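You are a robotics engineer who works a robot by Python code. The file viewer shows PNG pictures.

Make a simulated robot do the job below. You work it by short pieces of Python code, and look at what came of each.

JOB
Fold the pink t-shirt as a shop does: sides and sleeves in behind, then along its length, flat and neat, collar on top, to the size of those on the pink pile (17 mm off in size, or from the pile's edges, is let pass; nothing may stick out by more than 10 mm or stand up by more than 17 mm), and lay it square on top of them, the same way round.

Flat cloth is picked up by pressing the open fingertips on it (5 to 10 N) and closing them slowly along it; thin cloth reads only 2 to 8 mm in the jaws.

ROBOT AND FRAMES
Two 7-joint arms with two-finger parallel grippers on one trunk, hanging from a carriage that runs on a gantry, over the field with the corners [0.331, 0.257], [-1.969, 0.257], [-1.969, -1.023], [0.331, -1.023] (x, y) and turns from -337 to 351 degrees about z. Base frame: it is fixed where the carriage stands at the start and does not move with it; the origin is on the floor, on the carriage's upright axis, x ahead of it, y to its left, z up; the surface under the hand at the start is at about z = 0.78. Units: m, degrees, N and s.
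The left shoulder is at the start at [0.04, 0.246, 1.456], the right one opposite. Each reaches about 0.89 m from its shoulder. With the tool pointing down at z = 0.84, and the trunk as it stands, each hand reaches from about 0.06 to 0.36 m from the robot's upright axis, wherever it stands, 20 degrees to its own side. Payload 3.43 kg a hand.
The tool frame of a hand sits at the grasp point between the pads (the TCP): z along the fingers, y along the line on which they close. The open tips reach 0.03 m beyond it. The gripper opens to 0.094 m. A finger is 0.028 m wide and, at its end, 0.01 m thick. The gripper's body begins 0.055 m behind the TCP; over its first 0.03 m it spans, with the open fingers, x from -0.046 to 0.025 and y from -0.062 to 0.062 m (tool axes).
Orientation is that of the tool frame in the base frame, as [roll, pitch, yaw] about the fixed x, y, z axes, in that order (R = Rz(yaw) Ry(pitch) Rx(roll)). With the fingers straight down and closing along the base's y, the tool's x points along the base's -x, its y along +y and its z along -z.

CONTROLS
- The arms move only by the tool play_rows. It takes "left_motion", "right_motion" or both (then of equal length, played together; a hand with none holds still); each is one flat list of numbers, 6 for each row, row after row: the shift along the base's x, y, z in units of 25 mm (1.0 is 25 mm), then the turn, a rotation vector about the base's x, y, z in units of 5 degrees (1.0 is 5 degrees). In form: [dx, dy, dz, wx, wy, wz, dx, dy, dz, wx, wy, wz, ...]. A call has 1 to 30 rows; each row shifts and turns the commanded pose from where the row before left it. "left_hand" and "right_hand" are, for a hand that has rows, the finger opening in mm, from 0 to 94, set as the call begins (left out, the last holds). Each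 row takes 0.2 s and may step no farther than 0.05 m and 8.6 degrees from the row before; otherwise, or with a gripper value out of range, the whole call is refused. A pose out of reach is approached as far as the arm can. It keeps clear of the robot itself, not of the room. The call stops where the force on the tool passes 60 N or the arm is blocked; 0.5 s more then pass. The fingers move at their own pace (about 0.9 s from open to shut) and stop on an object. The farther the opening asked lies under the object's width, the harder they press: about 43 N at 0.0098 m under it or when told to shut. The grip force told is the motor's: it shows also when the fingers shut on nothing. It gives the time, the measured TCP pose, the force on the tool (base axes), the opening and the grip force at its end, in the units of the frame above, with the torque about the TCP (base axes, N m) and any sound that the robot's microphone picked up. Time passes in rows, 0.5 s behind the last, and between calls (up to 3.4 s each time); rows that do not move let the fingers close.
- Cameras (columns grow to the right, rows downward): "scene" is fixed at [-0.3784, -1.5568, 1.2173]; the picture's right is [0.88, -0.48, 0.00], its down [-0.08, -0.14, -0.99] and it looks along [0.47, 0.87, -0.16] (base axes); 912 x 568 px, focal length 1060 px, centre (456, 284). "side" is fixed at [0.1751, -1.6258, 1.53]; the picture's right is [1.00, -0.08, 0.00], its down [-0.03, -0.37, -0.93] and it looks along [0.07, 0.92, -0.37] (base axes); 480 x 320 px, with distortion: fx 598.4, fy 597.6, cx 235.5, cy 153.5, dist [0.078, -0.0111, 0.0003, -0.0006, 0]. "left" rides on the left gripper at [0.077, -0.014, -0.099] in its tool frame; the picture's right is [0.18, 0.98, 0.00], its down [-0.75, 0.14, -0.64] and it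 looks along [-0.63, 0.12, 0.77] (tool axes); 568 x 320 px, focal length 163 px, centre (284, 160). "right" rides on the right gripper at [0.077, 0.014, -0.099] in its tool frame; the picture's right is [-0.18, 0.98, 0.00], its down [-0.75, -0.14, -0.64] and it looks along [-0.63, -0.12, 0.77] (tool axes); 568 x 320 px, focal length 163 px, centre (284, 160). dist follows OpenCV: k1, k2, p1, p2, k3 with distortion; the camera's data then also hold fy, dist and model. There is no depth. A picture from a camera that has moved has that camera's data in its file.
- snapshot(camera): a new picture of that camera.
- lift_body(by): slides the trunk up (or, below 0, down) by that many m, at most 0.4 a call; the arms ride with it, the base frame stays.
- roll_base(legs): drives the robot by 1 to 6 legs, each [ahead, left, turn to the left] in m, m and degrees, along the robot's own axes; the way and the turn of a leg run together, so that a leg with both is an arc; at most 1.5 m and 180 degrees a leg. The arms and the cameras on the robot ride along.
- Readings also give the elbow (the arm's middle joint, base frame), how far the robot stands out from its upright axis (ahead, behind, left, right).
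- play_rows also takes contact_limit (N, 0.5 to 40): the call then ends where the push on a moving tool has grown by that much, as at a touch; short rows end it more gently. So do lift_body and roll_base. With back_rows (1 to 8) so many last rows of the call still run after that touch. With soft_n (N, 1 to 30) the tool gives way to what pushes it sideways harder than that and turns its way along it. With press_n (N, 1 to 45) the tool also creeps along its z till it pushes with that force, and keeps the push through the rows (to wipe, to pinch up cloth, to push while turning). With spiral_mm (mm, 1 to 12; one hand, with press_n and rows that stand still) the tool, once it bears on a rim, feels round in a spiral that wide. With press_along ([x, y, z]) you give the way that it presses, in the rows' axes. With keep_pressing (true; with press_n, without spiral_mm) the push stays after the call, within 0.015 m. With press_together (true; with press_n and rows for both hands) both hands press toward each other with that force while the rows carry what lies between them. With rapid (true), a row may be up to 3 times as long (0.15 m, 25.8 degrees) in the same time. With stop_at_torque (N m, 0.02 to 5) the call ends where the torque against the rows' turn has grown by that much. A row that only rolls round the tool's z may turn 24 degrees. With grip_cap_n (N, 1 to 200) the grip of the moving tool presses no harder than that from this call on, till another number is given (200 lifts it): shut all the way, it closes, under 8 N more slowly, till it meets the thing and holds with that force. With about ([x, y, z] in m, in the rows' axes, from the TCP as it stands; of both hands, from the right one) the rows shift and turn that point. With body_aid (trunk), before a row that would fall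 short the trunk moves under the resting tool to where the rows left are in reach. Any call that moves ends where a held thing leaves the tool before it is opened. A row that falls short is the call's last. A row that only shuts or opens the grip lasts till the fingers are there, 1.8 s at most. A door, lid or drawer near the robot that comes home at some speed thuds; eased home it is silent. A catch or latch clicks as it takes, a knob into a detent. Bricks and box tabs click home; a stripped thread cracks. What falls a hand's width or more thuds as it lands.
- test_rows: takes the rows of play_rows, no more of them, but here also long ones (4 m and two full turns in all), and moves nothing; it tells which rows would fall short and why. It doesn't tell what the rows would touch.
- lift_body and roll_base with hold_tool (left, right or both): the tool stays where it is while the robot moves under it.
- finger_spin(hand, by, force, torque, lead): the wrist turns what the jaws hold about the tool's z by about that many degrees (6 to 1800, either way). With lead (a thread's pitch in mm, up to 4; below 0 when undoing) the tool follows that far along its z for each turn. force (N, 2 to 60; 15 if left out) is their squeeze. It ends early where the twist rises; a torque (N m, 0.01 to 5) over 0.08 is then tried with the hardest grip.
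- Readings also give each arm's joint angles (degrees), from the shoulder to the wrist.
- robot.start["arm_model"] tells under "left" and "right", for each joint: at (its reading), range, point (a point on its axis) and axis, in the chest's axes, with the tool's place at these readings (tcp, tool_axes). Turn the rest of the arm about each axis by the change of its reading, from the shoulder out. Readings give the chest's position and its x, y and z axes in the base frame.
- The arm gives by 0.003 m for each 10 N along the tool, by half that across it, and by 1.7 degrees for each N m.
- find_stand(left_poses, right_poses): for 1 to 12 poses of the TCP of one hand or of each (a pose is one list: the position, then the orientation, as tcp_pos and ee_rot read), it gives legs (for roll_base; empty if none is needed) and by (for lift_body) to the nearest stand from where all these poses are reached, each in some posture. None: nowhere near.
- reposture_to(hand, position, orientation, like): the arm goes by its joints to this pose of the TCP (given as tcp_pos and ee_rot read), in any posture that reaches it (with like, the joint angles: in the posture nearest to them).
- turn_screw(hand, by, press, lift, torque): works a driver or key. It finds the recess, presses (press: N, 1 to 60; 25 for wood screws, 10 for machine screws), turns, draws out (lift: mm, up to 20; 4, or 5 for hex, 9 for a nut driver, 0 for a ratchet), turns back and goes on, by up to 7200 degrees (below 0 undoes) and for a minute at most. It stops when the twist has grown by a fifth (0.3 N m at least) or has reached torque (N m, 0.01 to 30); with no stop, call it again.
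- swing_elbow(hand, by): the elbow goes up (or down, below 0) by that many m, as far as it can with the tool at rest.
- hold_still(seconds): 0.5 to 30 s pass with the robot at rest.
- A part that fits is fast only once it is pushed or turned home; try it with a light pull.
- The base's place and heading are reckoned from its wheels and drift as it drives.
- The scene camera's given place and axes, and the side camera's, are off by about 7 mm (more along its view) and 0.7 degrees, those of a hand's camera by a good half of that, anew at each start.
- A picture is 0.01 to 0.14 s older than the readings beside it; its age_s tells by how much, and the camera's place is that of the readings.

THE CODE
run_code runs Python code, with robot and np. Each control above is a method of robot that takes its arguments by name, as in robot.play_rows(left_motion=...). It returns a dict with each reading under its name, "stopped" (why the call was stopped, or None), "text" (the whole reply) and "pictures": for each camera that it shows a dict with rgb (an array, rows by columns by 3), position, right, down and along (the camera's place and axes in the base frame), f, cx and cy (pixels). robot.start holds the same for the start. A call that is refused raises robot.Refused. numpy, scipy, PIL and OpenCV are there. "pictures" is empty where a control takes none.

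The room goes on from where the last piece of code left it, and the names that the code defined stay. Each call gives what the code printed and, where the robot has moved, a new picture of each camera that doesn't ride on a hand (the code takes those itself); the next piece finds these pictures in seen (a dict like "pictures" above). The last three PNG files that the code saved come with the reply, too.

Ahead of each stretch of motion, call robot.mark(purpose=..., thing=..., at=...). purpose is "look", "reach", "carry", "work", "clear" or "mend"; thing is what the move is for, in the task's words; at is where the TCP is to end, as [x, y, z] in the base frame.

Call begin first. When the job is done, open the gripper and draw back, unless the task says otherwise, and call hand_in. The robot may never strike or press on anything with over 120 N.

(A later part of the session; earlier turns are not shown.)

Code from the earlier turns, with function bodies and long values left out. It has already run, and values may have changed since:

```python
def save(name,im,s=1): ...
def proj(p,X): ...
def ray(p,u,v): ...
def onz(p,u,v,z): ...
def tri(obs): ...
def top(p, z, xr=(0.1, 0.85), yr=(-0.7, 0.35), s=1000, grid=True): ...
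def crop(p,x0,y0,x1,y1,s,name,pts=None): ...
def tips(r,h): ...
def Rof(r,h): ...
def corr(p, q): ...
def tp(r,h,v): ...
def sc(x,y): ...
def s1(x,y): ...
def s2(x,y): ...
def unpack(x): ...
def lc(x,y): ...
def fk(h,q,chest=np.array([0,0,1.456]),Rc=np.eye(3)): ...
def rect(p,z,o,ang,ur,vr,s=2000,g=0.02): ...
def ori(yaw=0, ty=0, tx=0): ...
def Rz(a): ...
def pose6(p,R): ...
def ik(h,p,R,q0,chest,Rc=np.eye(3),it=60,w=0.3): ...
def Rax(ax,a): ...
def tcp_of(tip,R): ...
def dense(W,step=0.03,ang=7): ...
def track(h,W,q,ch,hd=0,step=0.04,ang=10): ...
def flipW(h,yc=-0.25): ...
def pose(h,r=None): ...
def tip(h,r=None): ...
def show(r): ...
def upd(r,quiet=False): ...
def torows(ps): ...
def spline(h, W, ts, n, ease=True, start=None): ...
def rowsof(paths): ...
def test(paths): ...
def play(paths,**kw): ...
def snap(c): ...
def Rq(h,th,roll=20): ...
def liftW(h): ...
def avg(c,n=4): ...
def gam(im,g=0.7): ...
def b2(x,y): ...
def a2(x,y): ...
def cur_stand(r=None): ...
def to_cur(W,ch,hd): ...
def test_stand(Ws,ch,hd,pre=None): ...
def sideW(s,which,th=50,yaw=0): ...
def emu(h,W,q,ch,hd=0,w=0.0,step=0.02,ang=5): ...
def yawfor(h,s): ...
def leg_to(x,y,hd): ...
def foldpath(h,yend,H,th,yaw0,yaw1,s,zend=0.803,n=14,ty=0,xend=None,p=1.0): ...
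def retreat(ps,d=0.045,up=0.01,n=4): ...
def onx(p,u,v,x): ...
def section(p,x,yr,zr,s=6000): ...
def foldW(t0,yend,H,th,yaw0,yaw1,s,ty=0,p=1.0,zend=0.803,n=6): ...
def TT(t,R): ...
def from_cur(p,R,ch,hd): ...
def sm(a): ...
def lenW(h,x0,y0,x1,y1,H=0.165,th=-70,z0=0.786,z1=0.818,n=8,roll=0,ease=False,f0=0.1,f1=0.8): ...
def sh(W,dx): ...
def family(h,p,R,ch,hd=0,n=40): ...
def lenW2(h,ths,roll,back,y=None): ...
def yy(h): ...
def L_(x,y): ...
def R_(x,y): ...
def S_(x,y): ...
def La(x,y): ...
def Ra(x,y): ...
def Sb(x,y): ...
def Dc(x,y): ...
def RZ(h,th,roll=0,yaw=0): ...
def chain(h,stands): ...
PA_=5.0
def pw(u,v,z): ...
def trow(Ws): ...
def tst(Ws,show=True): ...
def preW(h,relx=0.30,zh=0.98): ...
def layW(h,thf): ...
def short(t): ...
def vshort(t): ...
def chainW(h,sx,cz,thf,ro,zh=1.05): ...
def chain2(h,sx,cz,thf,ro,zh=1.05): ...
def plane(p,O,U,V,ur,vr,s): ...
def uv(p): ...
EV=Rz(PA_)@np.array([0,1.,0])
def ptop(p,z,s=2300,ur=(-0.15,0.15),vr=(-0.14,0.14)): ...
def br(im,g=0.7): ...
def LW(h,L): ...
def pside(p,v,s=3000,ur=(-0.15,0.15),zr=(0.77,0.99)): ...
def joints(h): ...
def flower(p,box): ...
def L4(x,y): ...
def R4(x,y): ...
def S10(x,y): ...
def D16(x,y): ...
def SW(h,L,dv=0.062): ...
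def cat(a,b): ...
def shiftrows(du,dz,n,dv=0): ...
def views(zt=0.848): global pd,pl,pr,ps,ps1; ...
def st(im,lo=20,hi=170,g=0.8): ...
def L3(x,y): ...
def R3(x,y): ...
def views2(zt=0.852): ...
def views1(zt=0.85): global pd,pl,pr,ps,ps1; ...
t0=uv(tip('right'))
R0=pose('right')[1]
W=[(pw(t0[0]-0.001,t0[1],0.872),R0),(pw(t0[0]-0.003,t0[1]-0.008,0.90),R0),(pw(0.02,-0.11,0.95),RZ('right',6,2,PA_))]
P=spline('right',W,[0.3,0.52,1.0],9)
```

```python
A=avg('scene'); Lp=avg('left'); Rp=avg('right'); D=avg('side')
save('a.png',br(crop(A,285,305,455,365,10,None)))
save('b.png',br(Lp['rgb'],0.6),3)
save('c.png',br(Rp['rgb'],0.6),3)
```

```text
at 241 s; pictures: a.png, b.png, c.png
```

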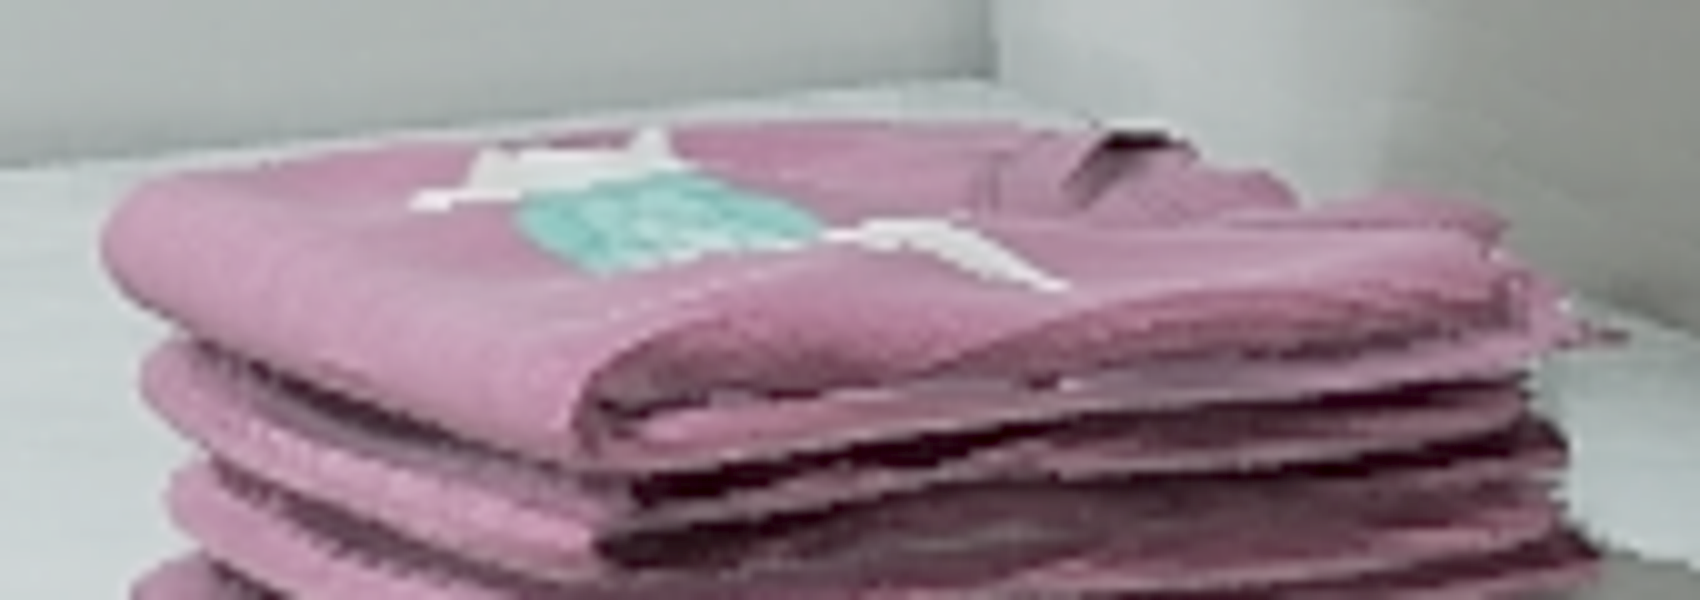

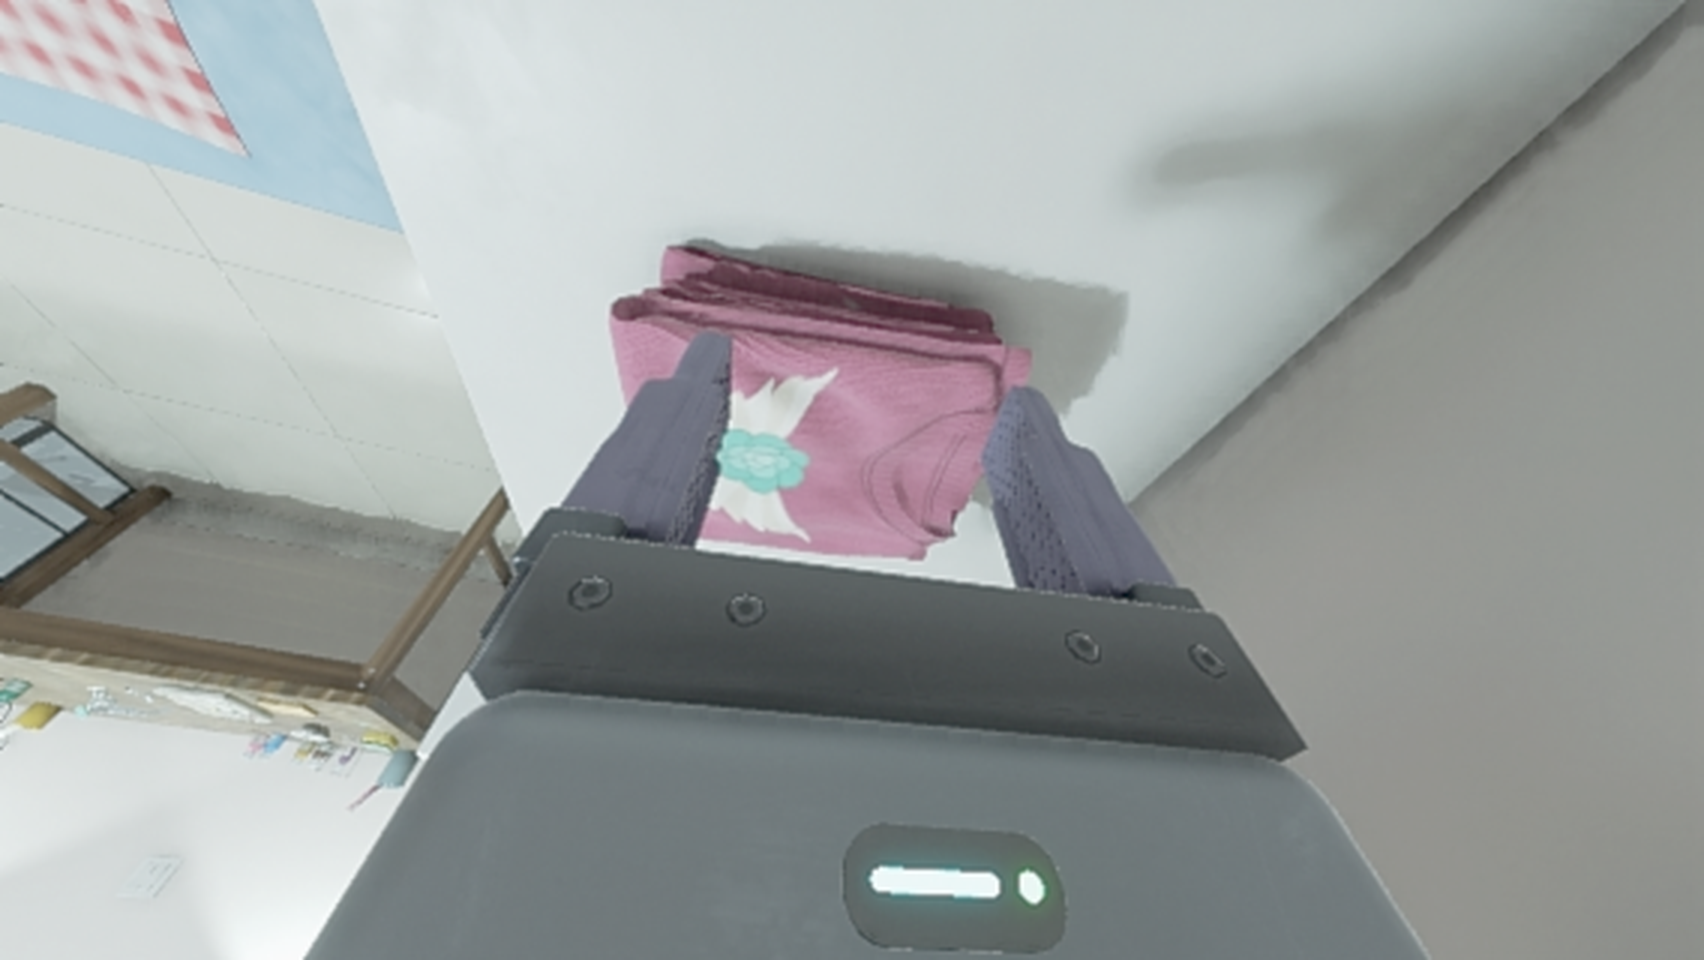

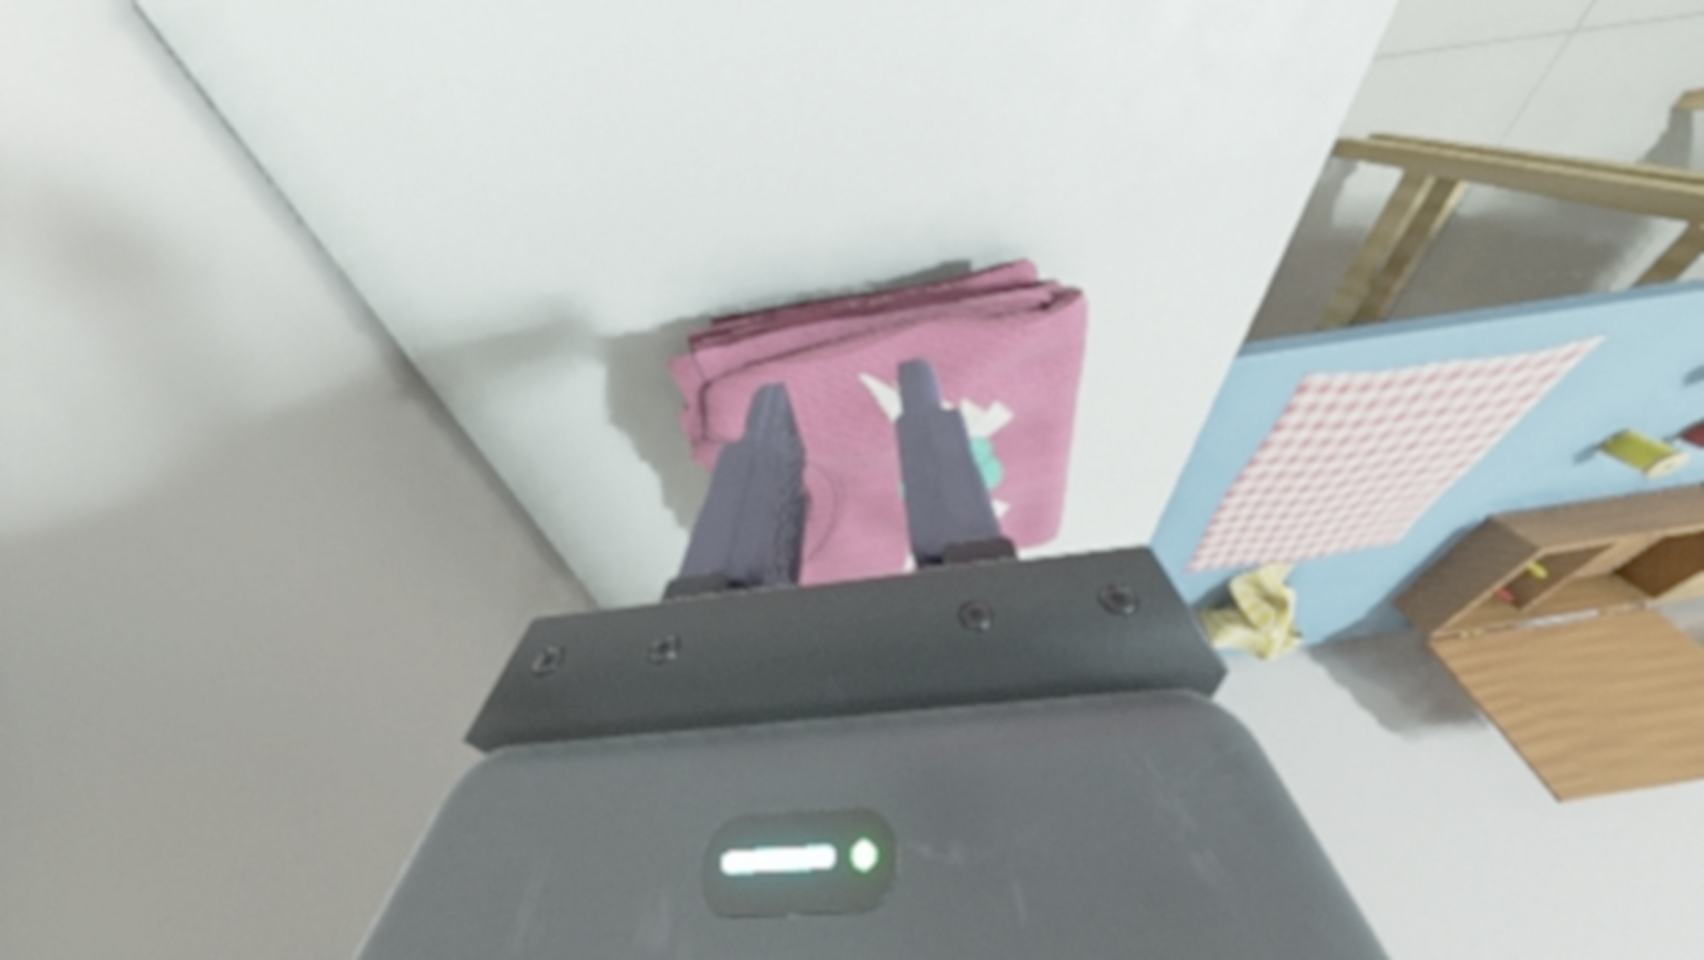

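```python
def onv(p,x,y,v):
    d=ray(p,x,y); t=((pw(0,v,0)-p['position'])@EV)/(d@EV); return uv(p['position']+d*t)
S=lambda x,y:(285+x/10,305+y/10)
X,e=tri([(A,*S(1068,289)),(Lp,270,180.3),(Rp,286.5,124.3)]); print('r wing tip',uv(X),e)
X,e=tri([(Lp,270,180.3),(Rp,286.5,124.3)]); print('r wing tip hands',uv(X),e)
X,e=tri([(A,*S(655,127)),(Lp,279.2,122.6)]); print('l wing tip',uv(X),e)
for nm,(x,y),vs in [('r ridge wing',(880,220),[-0.03,-0.045,-0.06]),('r ridge',(720,258),[-0.05,-0.065,-0.08]),('r ridge fold',(630,300),[-0.07,-0.085]),('l ridge',(490,150),[0.05,0.06,0.07]),('l ridge2',(600,147),[0.05,0.06,0.07]),('l fold',(180,172),[0.075,0.09]),('l edge',(850,122),[0.07,0.085,0.095]),('collar l',(1140,132),[0.05,0.06]),('collar r',(1420,195),[-0.035,-0.045]),('r shoulder',(1400,228),[-0.06,-0.075])]:
    print(nm,[np.round(onv(A,*S(x,y),v),3).tolist() for v in vs])
save('a.png',st(crop(Lp,195,75,355,195,9,None),30,200))
save('b.png',st(crop(Rp,215,80,375,200,9,None),60,220))
save('c.png',br(crop(D,215,120,315,185,14,None)))
```

```text
r wing tip [ 0.013  -0.071   0.8594] [array([3. , 0.5]), array([-1.1, -0.4]), array([1.5, 1.7])]
r wing tip hands [ 0.0153 -0.0737  0.8582] [array([-0.2, -0. ]), array([-0.3,  0.1])]
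l wing tip [0.0112 0.0851 0.8654] [array([ 0.1, -0. ]), array([-0.1, -0.1])]
r ridge wing [[-0.007, -0.03, 0.868], [-0.015, -0.045, 0.871], [-0.024, -0.06, 0.875]]
r ridge [[-0.05, -0.05, 0.869], [-0.058, -0.065, 0.873], [-0.066, -0.08, 0.876]]
r ridge fold [[-0.078, -0.07, 0.869], [-0.086, -0.085, 0.872]]
l ridge [[-0.041, 0.05, 0.872], [-0.036, 0.06, 0.87], [-0.031, 0.07, 0.868]]
l ridge2 [[-0.019, 0.05, 0.87], [-0.014, 0.06, 0.868], [-0.008, 0.07, 0.866]]
l fold [[-0.09, 0.075, 0.869], [-0.083, 0.09, 0.866]]
l edge [[0.044, 0.07, 0.865], [0.052, 0.085, 0.862], [0.058, 0.095, 0.86]]
collar l [[0.094, 0.05, 0.861], [0.1, 0.06, 0.859]]
collar r [[0.102, -0.035, 0.862], [0.096, -0.045, 0.864]]
r shoulder [[0.082, -0.06, 0.862], [0.072, -0.075, 0.865]]
at 241 s; pictures: a.png, b.png, c.png
```

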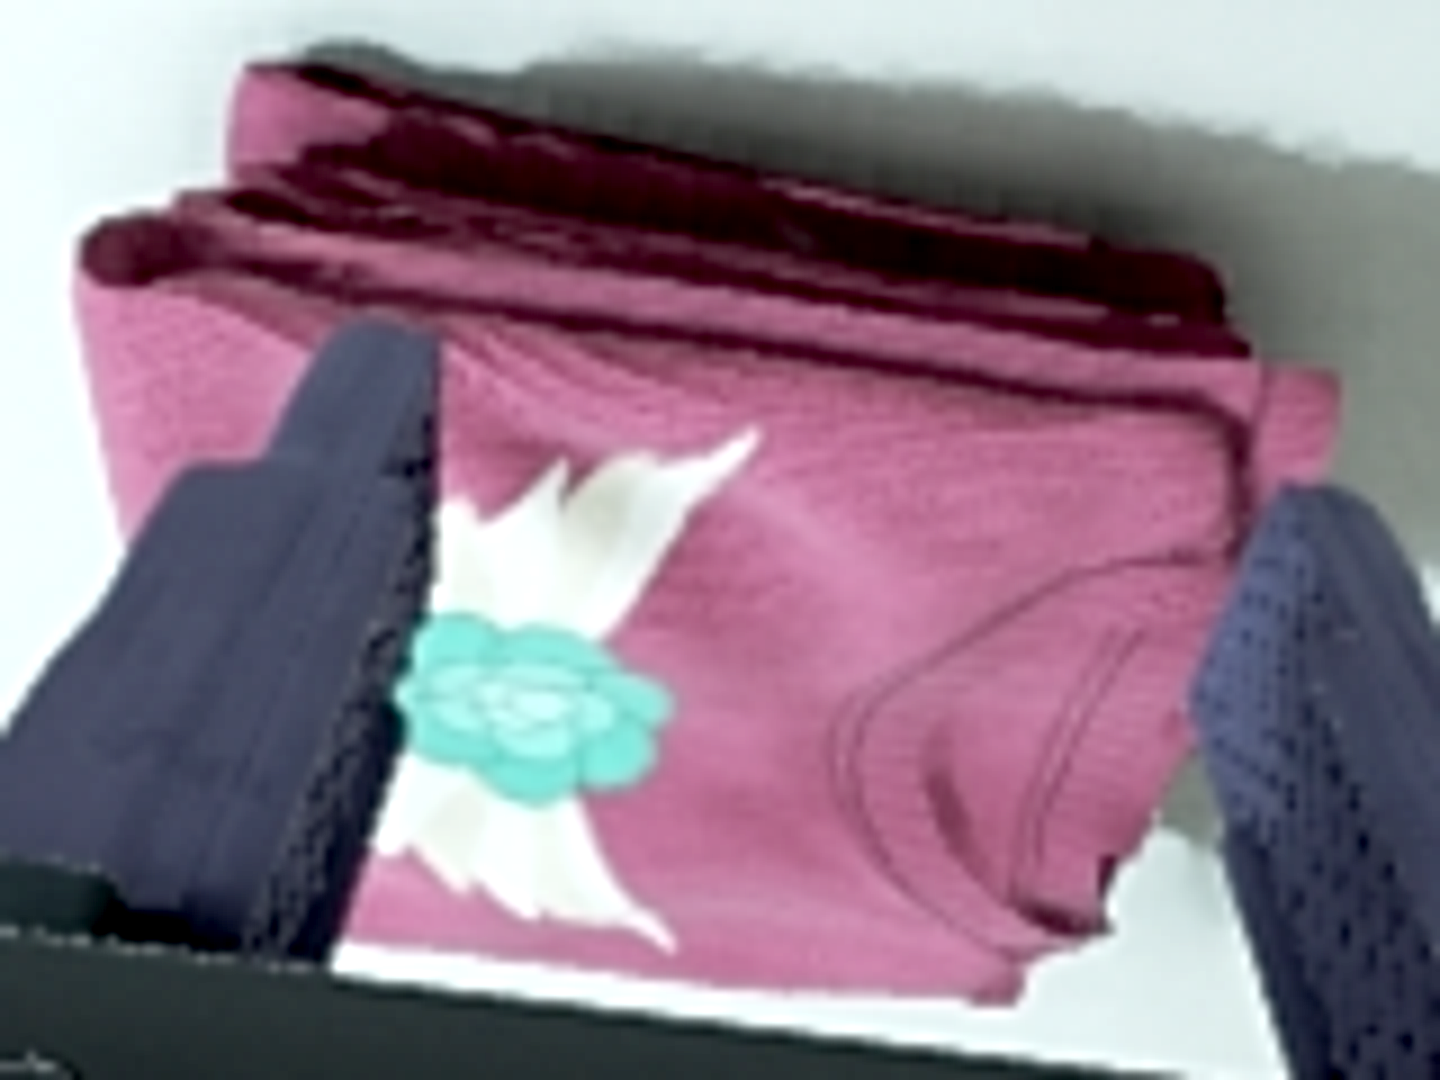

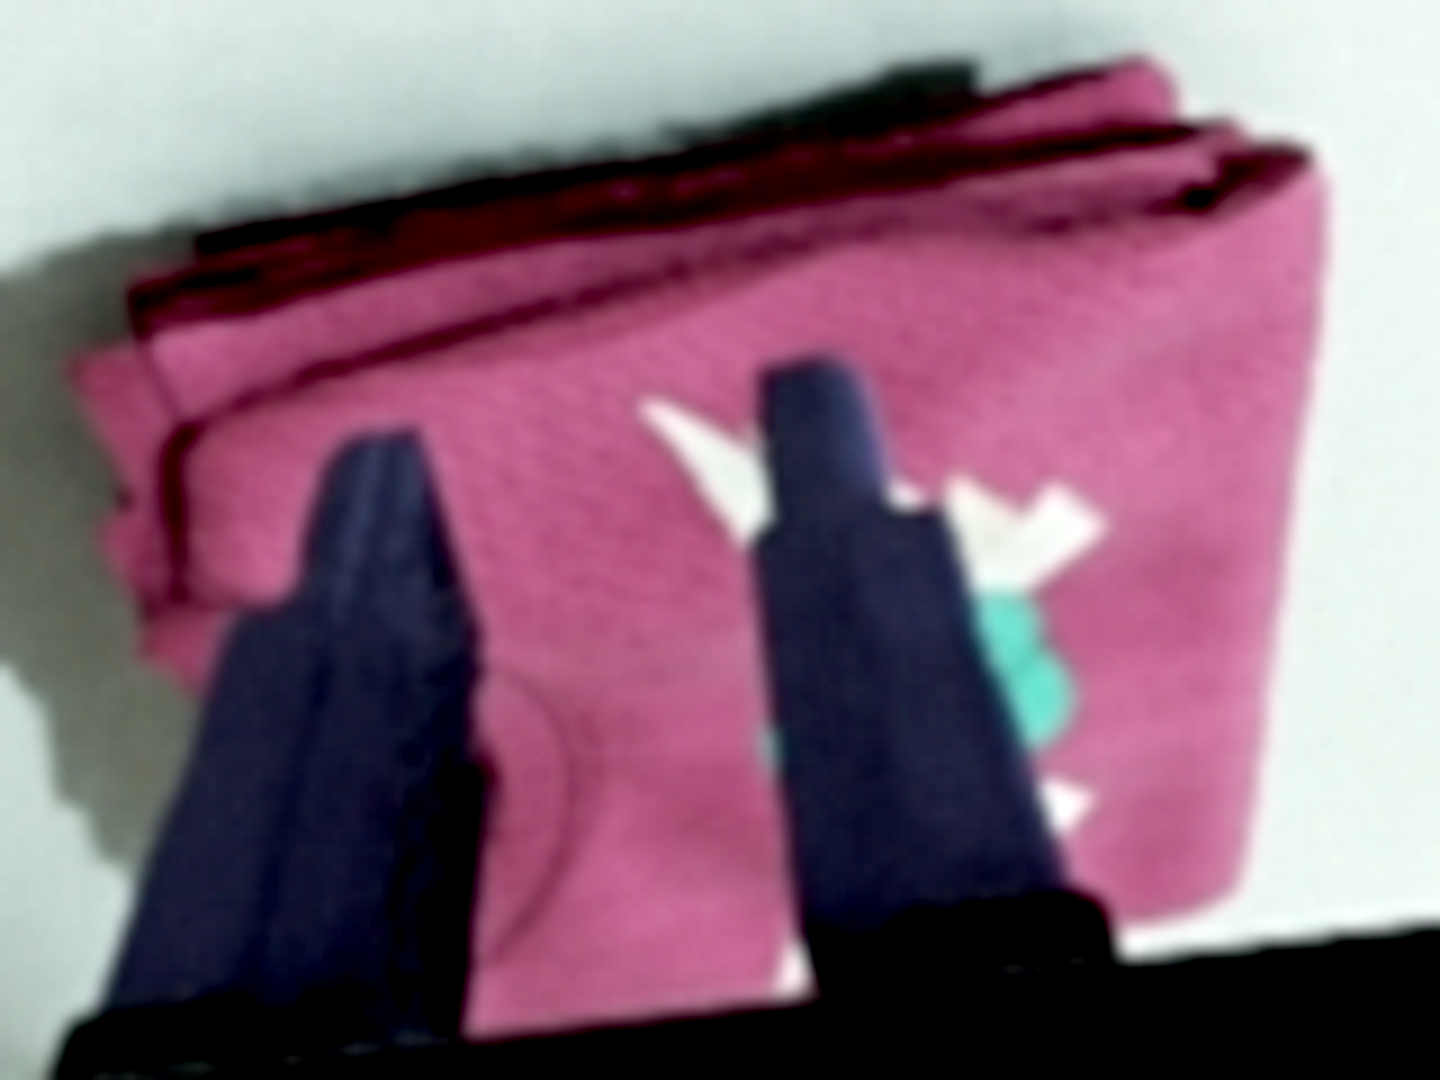

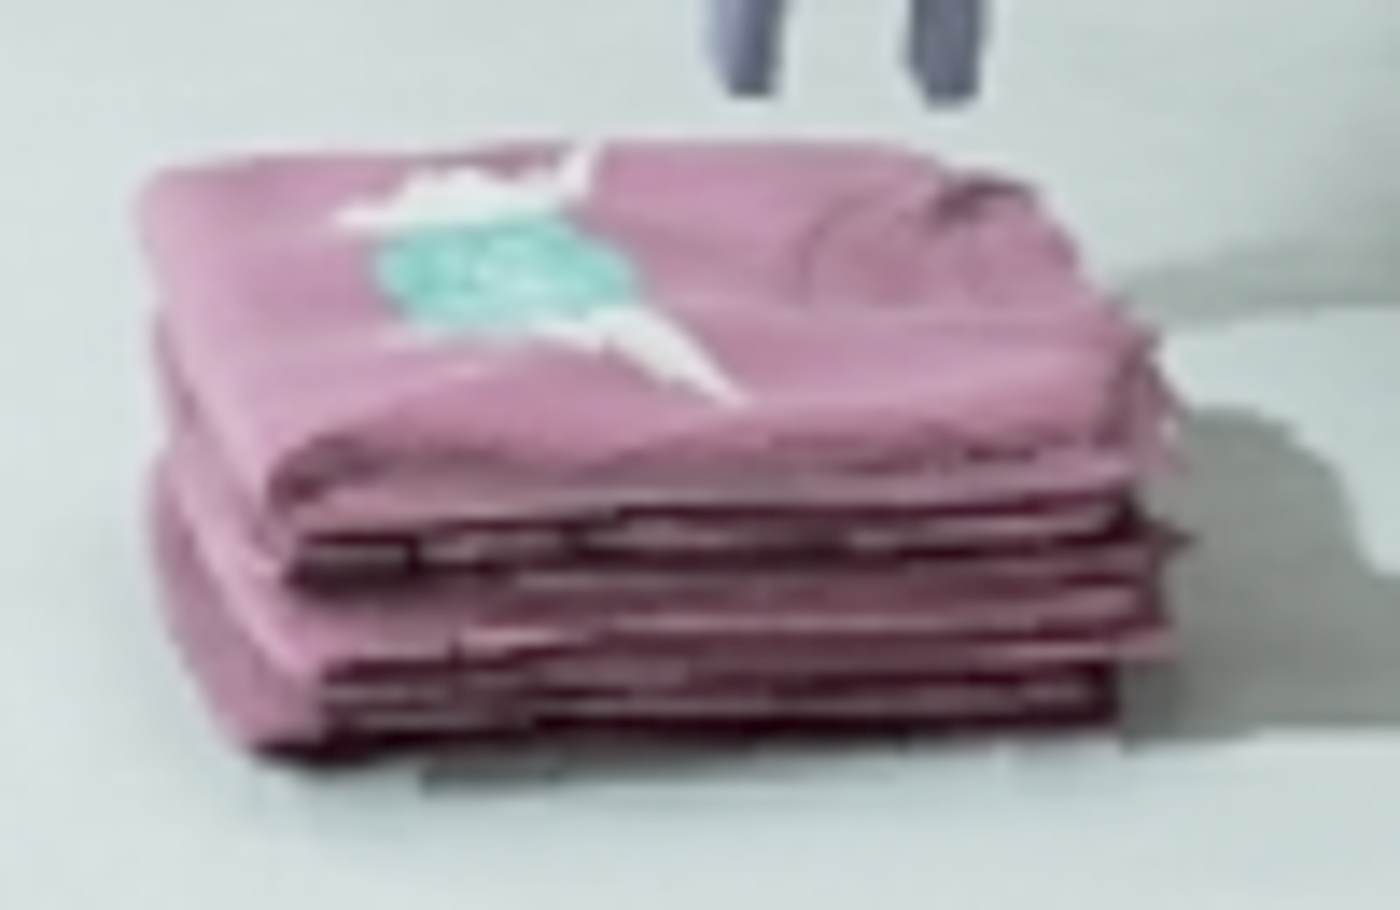

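```python
Rr=lambda x,y:(215+x/9,80+y/9)
Ll=lambda x,y:(195+x/9,75+y/9)
Dd=lambda x,y:(215+x/14,120+y/14)
print('cams',uv(Rp['position']),uv(Lp['position']))
for nm,xy,zs in [('hem corner R',(68,366),[0.838,0.842,0.846]),('hem seam R',(140,340),[0.838,0.842,0.846]),('bottom edge mid',(600,240),[0.841,0.845]),('bottom edge fold',(1150,150),[0.841,0.845]),('pile corner',(132,292),[0.80,0.82,0.83]),('pile edge mid',(600,205),[0.80,0.82,0.83]),('shoulder R',(180,430),[0.85,0.855]),('top edge mid',(700,270),[0.85,0.855]),('flap corner',(105,530),[0.842,0.846]),('tip R',(140,645),[0.852,0.858]),('nose R',(1320,175),[0.852,0.858]),('nose L',(1245,880),[0.852,0.858])]:
    print(nm,[np.round(uv(onz(Rp,*Rr(*xy),z)),4).tolist() for z in zs])
for nm,xy,zs in [('hem corner L',(1342,372),[0.838,0.842,0.846]),('hem seam L',(1255,362),[0.838,0.842,0.846]),('bottom edge mid',(700,292),[0.841,0.845]),('bottom edge fold',(230,222),[0.841,0.845]),('pile corner',(1245,340),[0.82,0.83]),('pile edge mid',(700,262),[0.82,0.83]),('shoulder L',(1235,415),[0.85,0.855]),('top edge mid',(700,335),[0.85,0.855]),('hem corner R',(1015,1000),[0.838,0.842,0.846]),('tip R',(1112,930),[0.852,0.858]),('nose L',(78,260),[0.852,0.858])]:
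    print(nm,[np.round(uv(onz(Lp,*Ll(*xy),z)),4).tolist() for z in zs])
X,e=tri([(Rp,*Rr(68,366)),(A,*S(1565,335))]); print(uv(X),e)
X,e=tri([(Rp,*Rr(68,366)),(D,*Dd(1178,478))]); print(uv(X),e)
X,e=tri([(Rp,*Rr(68,366)),(Lp,*Ll(1018,1000))]); print(uv(X),e)
X,e=tri([(Rp,*Rr(140,645)),(Lp,*Ll(1112,930))]); print('tipR',uv(X),e)
```

```text
cams [ 0.0197 -0.1956  1.0768] [0.0064 0.2247 1.067 ]
hem corner R [[0.1099, -0.0927, 0.838], [0.1084, -0.0945, 0.842], [0.1069, -0.0962, 0.846]]
hem seam R [[0.0964, -0.0944, 0.838], [0.0951, -0.0961, 0.842], [0.0939, -0.0978, 0.846]]
bottom edge mid [[0.0163, -0.0947, 0.841], [0.0164, -0.0965, 0.845]]
bottom edge fold [[-0.0763, -0.0887, 0.841], [-0.0747, -0.0905, 0.845]]
pile corner [[0.1062, -0.088, 0.8], [0.1, -0.0957, 0.82], [0.0968, -0.0996, 0.83]]
pile edge mid [[0.0144, -0.084, 0.8], [0.0148, -0.0921, 0.82], [0.015, -0.0961, 0.83]]
shoulder R [[0.0926, -0.0826, 0.85], [0.091, -0.0851, 0.855]]
top edge mid [[0.0014, -0.0899, 0.85], [0.0018, -0.0922, 0.855]]
flap corner [[0.1158, -0.0625, 0.842], [0.1141, -0.0648, 0.846]]
tip R [[0.1158, -0.043, 0.852], [0.1132, -0.047, 0.858]]
nose R [[-0.1003, -0.083, 0.852], [-0.0971, -0.086, 0.858]]
nose L [[-0.1048, 0.0924, 0.852], [-0.1015, 0.0847, 0.858]]
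hem corner L [[0.1097, 0.1007, 0.838], [0.1079, 0.1028, 0.842], [0.1061, 0.105, 0.846]]
hem seam L [[0.0945, 0.0992, 0.838], [0.0929, 0.1014, 0.842], [0.0914, 0.1036, 0.846]]
bottom edge mid [[-0.0021, 0.0929, 0.841], [-0.002, 0.0952, 0.845]]
bottom edge fold [[-0.0812, 0.0882, 0.841], [-0.0796, 0.0906, 0.845]]
pile corner [[0.0978, 0.0933, 0.82], [0.0941, 0.0986, 0.83]]
pile edge mid [[-0.0037, 0.0866, 0.82], [-0.0033, 0.0922, 0.83]]
shoulder L [[0.0907, 0.0955, 0.85], [0.0888, 0.0985, 0.855]]
top edge mid [[-0.0007, 0.0903, 0.85], [-0.0006, 0.0934, 0.855]]
hem corner R [[0.111, -0.1011, 0.838], [0.1092, -0.0954, 0.842], [0.1074, -0.0897, 0.846]]
tip R [[0.1183, -0.046, 0.852], [0.1152, -0.0384, 0.858]]
nose L [[-0.1027, 0.0825, 0.852], [-0.0996, 0.0865, 0.858]]
[ 0.1018 -0.0934  0.8462] [array([4.1, 0.9]), array([ 3.3, -0.3])]
[ 0.1055 -0.0957  0.845 ] [array([ 1.1, -0.2]), array([ 0.5, -0.2])]
[ 0.1091 -0.0944  0.8423] [array([-0.4,  0.2]), array([-0.3, -0.1])]
tipR [ 0.1163 -0.0436  0.8535] [array([-0.6,  0.3]), array([-0.5, -0.2])]
at 241 s; pictures: none, as the robot has not moved
```

```python
RL=RZ('left',0.5,4,PA_); RR=RZ('right',0.5,4,PA_)
print(np.round(RL[:,2],3),np.round(RR[:,2],3))
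PL=spline('left',[(pw(0.014,0.078,0.895),RL),(pw(0.013,0.071,0.860),RL)],[0.6,1.0],9)
PR=spline('right',[(pw(0.014,-0.069,0.895),RR),(pw(0.013,-0.064,0.860),RR)],[0.6,1.0],9)
ok=test({'left':PL,'right':PR}); print(ok)
```

```text
[-0.003 -0.07  -0.998] [-0.015  0.069 -0.998]
every row is in reach
True
at 241 s; pictures: scene, side
```

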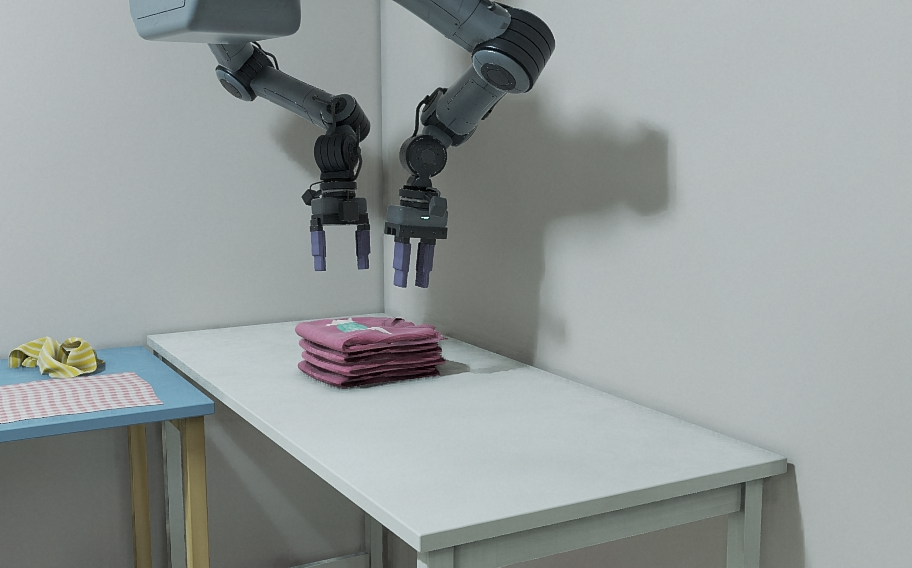

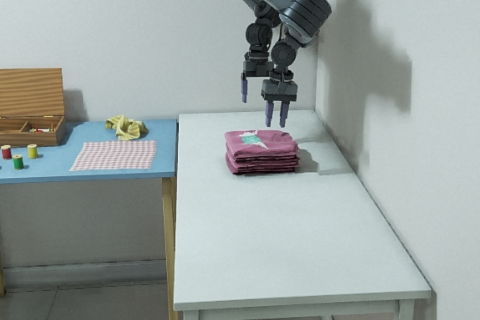

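```python
robot.mark(purpose='reach',thing='pink t-shirt',at=[float(x) for x in PR[-1][0]])
r=play({'left':PL,'right':PR},left_hand=92,right_hand=92)
print(uv(tip('left')),uv(tip('right')))
views1(0.855)
```

```text
t 243.0 stopped None base [0.1176, 0.1163, 5.1] [0.1198, 0.1161, 1.5083]
left tip [0.392  0.2238 0.8602] rot [-179.3, 4.1, 94.9] F [-0.7, -0.7, 2.1] w 0.0916 0.0 q [41.4, 27.5, -96.1, 91.7, -53.9, -39.6, 51.2] elb [0.333, 0.511, 1.27]
right tip [0.4037 0.0891 0.86  ] rot [179.4, 4.1, -85.0] F [-0.7, 0.6, 1.7] w 0.0923 0.1 q [45.4, 21.4, -101.7, 88.9, -53.6, -37.7, 57.3] elb [0.416, -0.201, 1.274]
["left joints allow a turn about the tool's z of: [250.0, -280.0]", "right joints allow a turn about the tool's z of: [280.0, -260.0]"]
[0.0133 0.0709 0.8602] [ 0.0131 -0.0643  0.86  ]
at 244 s; pictures: scene, side, a.png, b.png, c.png
```

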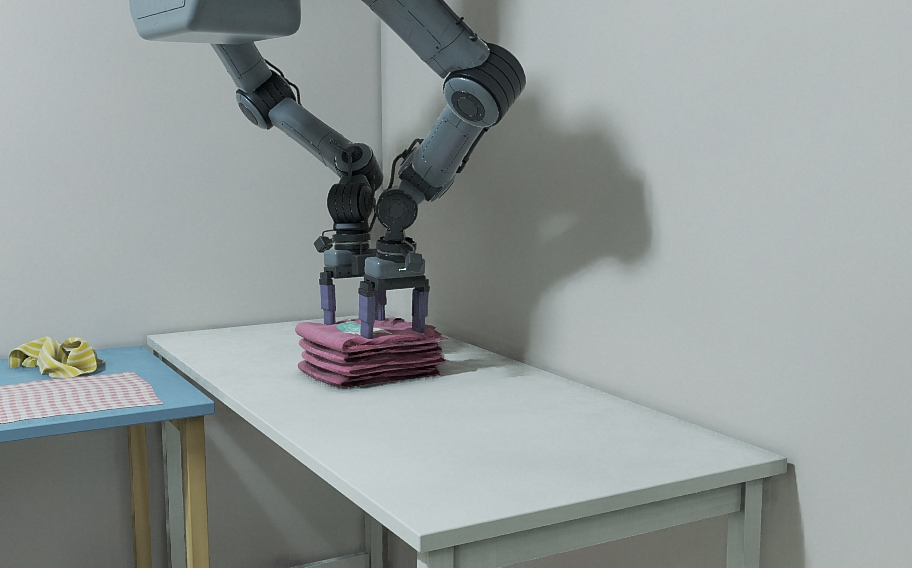

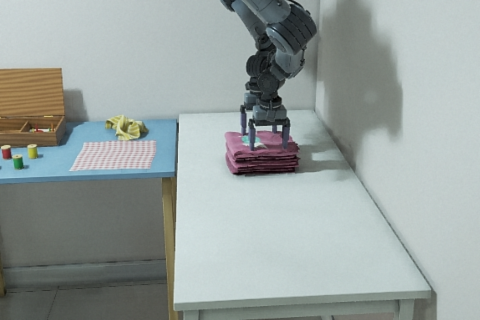

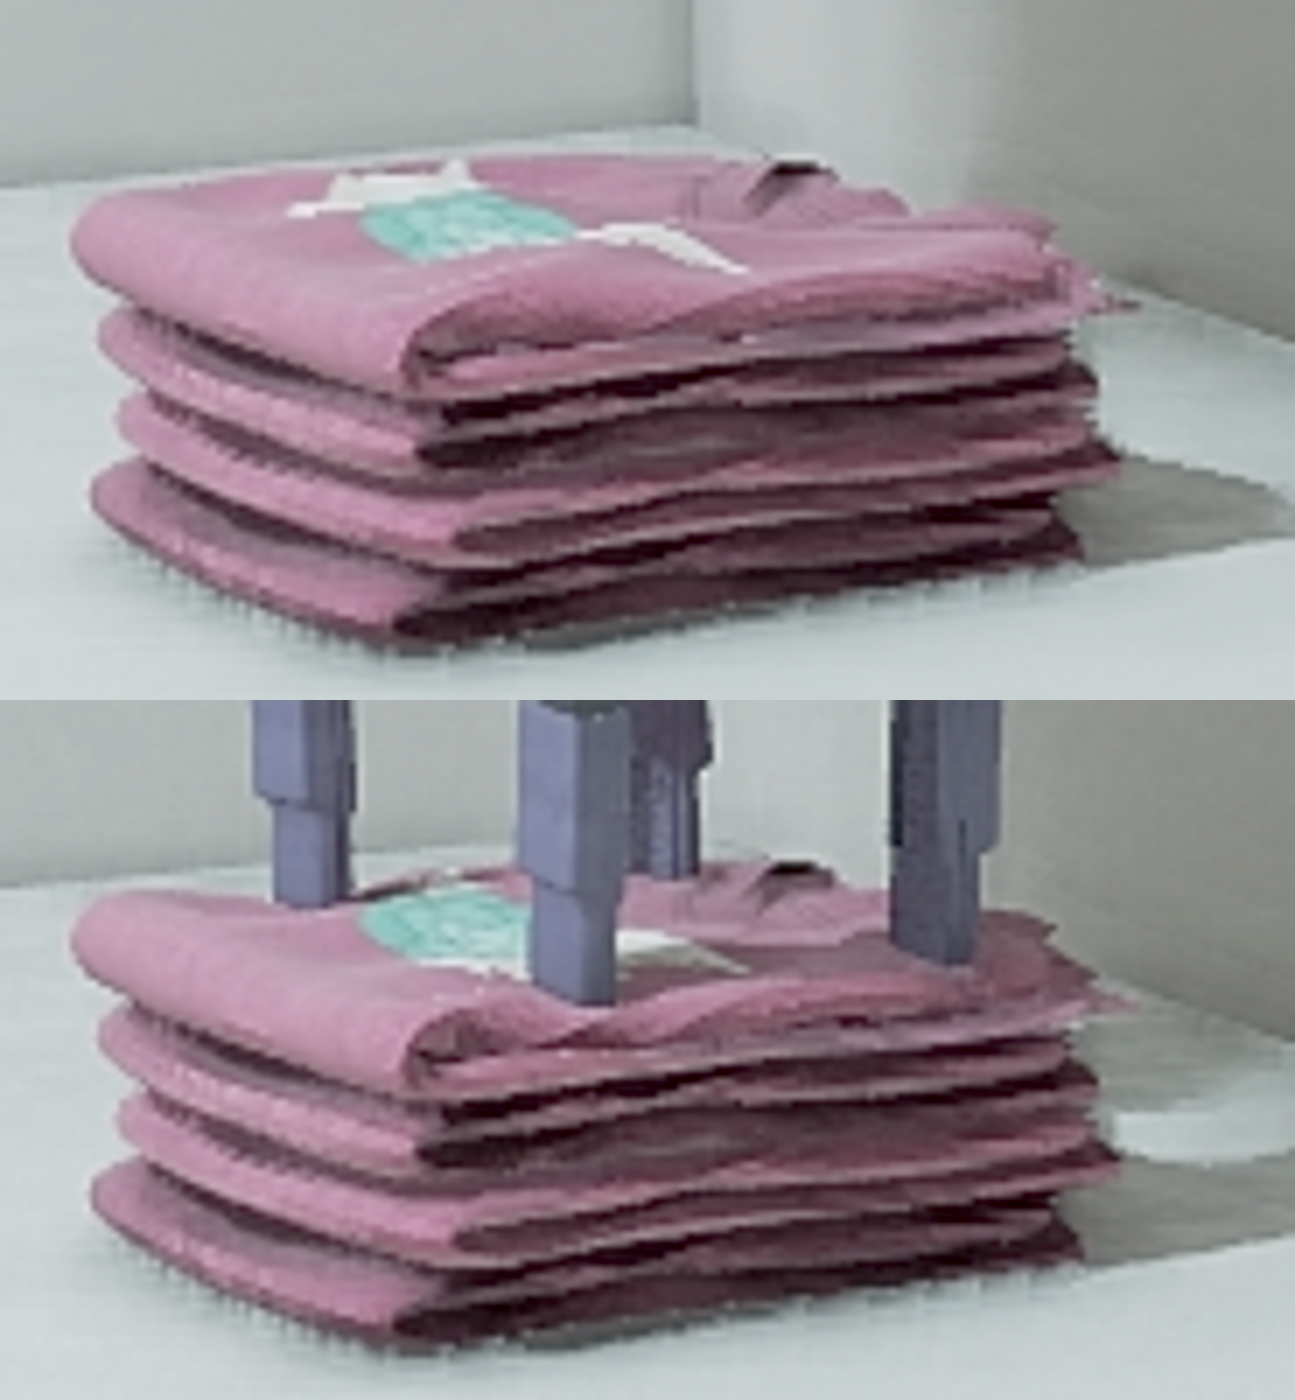

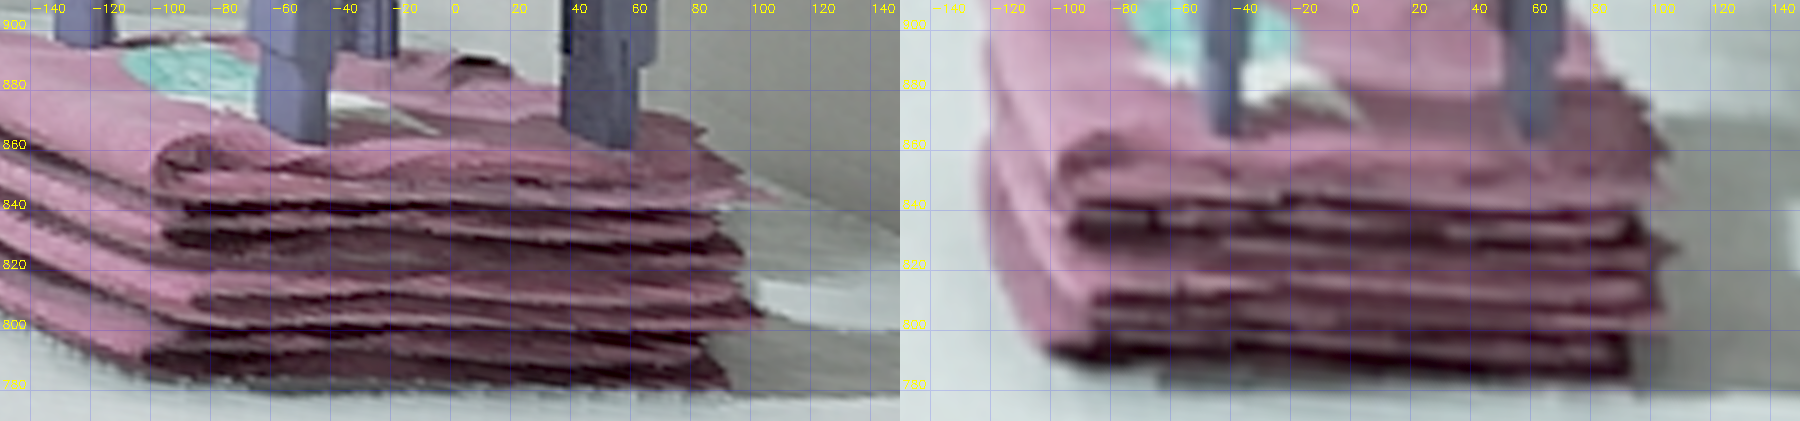

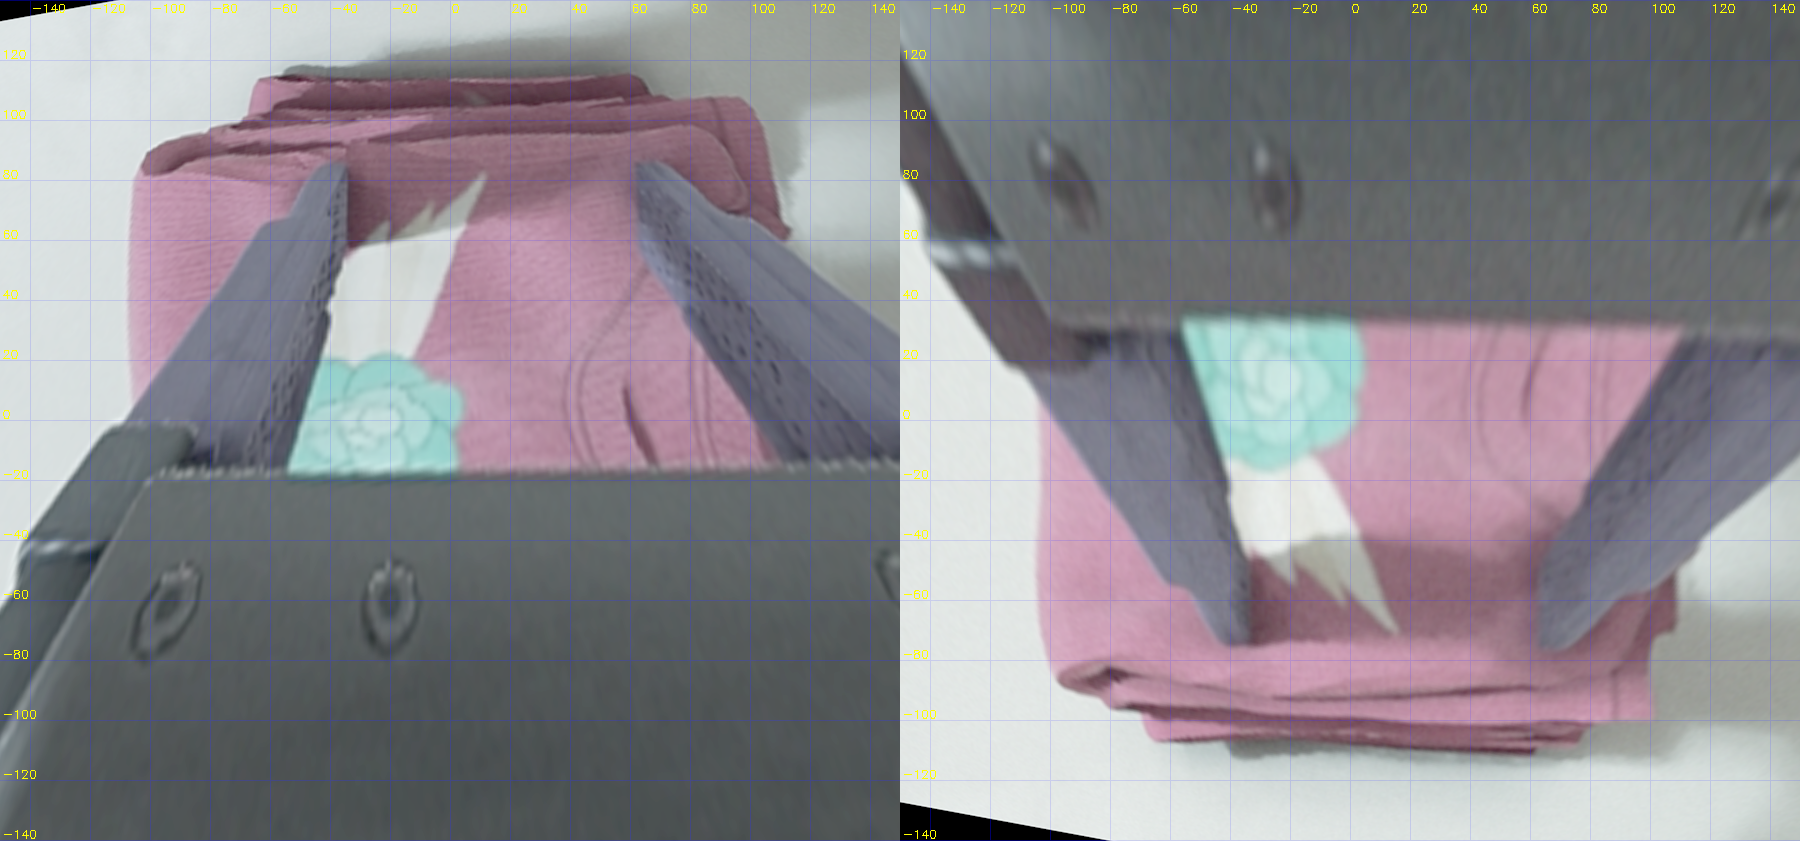

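```python
robot.mark(purpose='work',thing='pink t-shirt',at=[float(x) for x in pw(0.023,-0.066,0.885)])
r=upd(robot.play_rows(left_motion=[0.0]*24+shiftrows(0.010,0,7,dv=0.0),right_motion=[0.0]*24+shiftrows(0.010,0,7,dv=-0.003), press_n=3.5, press_along=[0,0,-1]))
print(uv(tip('left')),uv(tip('right')))
views1(0.855)
```

```text
t 247.0 stopped None base [0.1176, 0.1163, 5.1] [0.1196, 0.1161, 1.5083]
left tip [0.4014 0.2244 0.8545] rot [-179.2, 4.1, 94.9] F [-1.5, -1.4, 1.1] w 0.0916 0.0 q [41.6, 26.7, -95.9, 89.3, -53.2, -38.4, 49.7] elb [0.335, 0.507, 1.269]
right tip [0.4138 0.0876 0.8547] rot [179.4, 4.1, -85.0] F [-0.7, 1.0, 1.9] w 0.0925 0.3 q [45.6, 21.1, -101.5, 86.8, -52.8, -36.3, 55.5] elb [0.417, -0.199, 1.275]
["left joints allow a turn about the tool's z of: [250.0, -280.0]", "right joints allow a turn about the tool's z of: [280.0, -260.0]"]
[0.0226 0.0707 0.8545] [ 0.0231 -0.0667  0.8547]
at 247 s; pictures: scene, side, a.png, b.png, c.png
```

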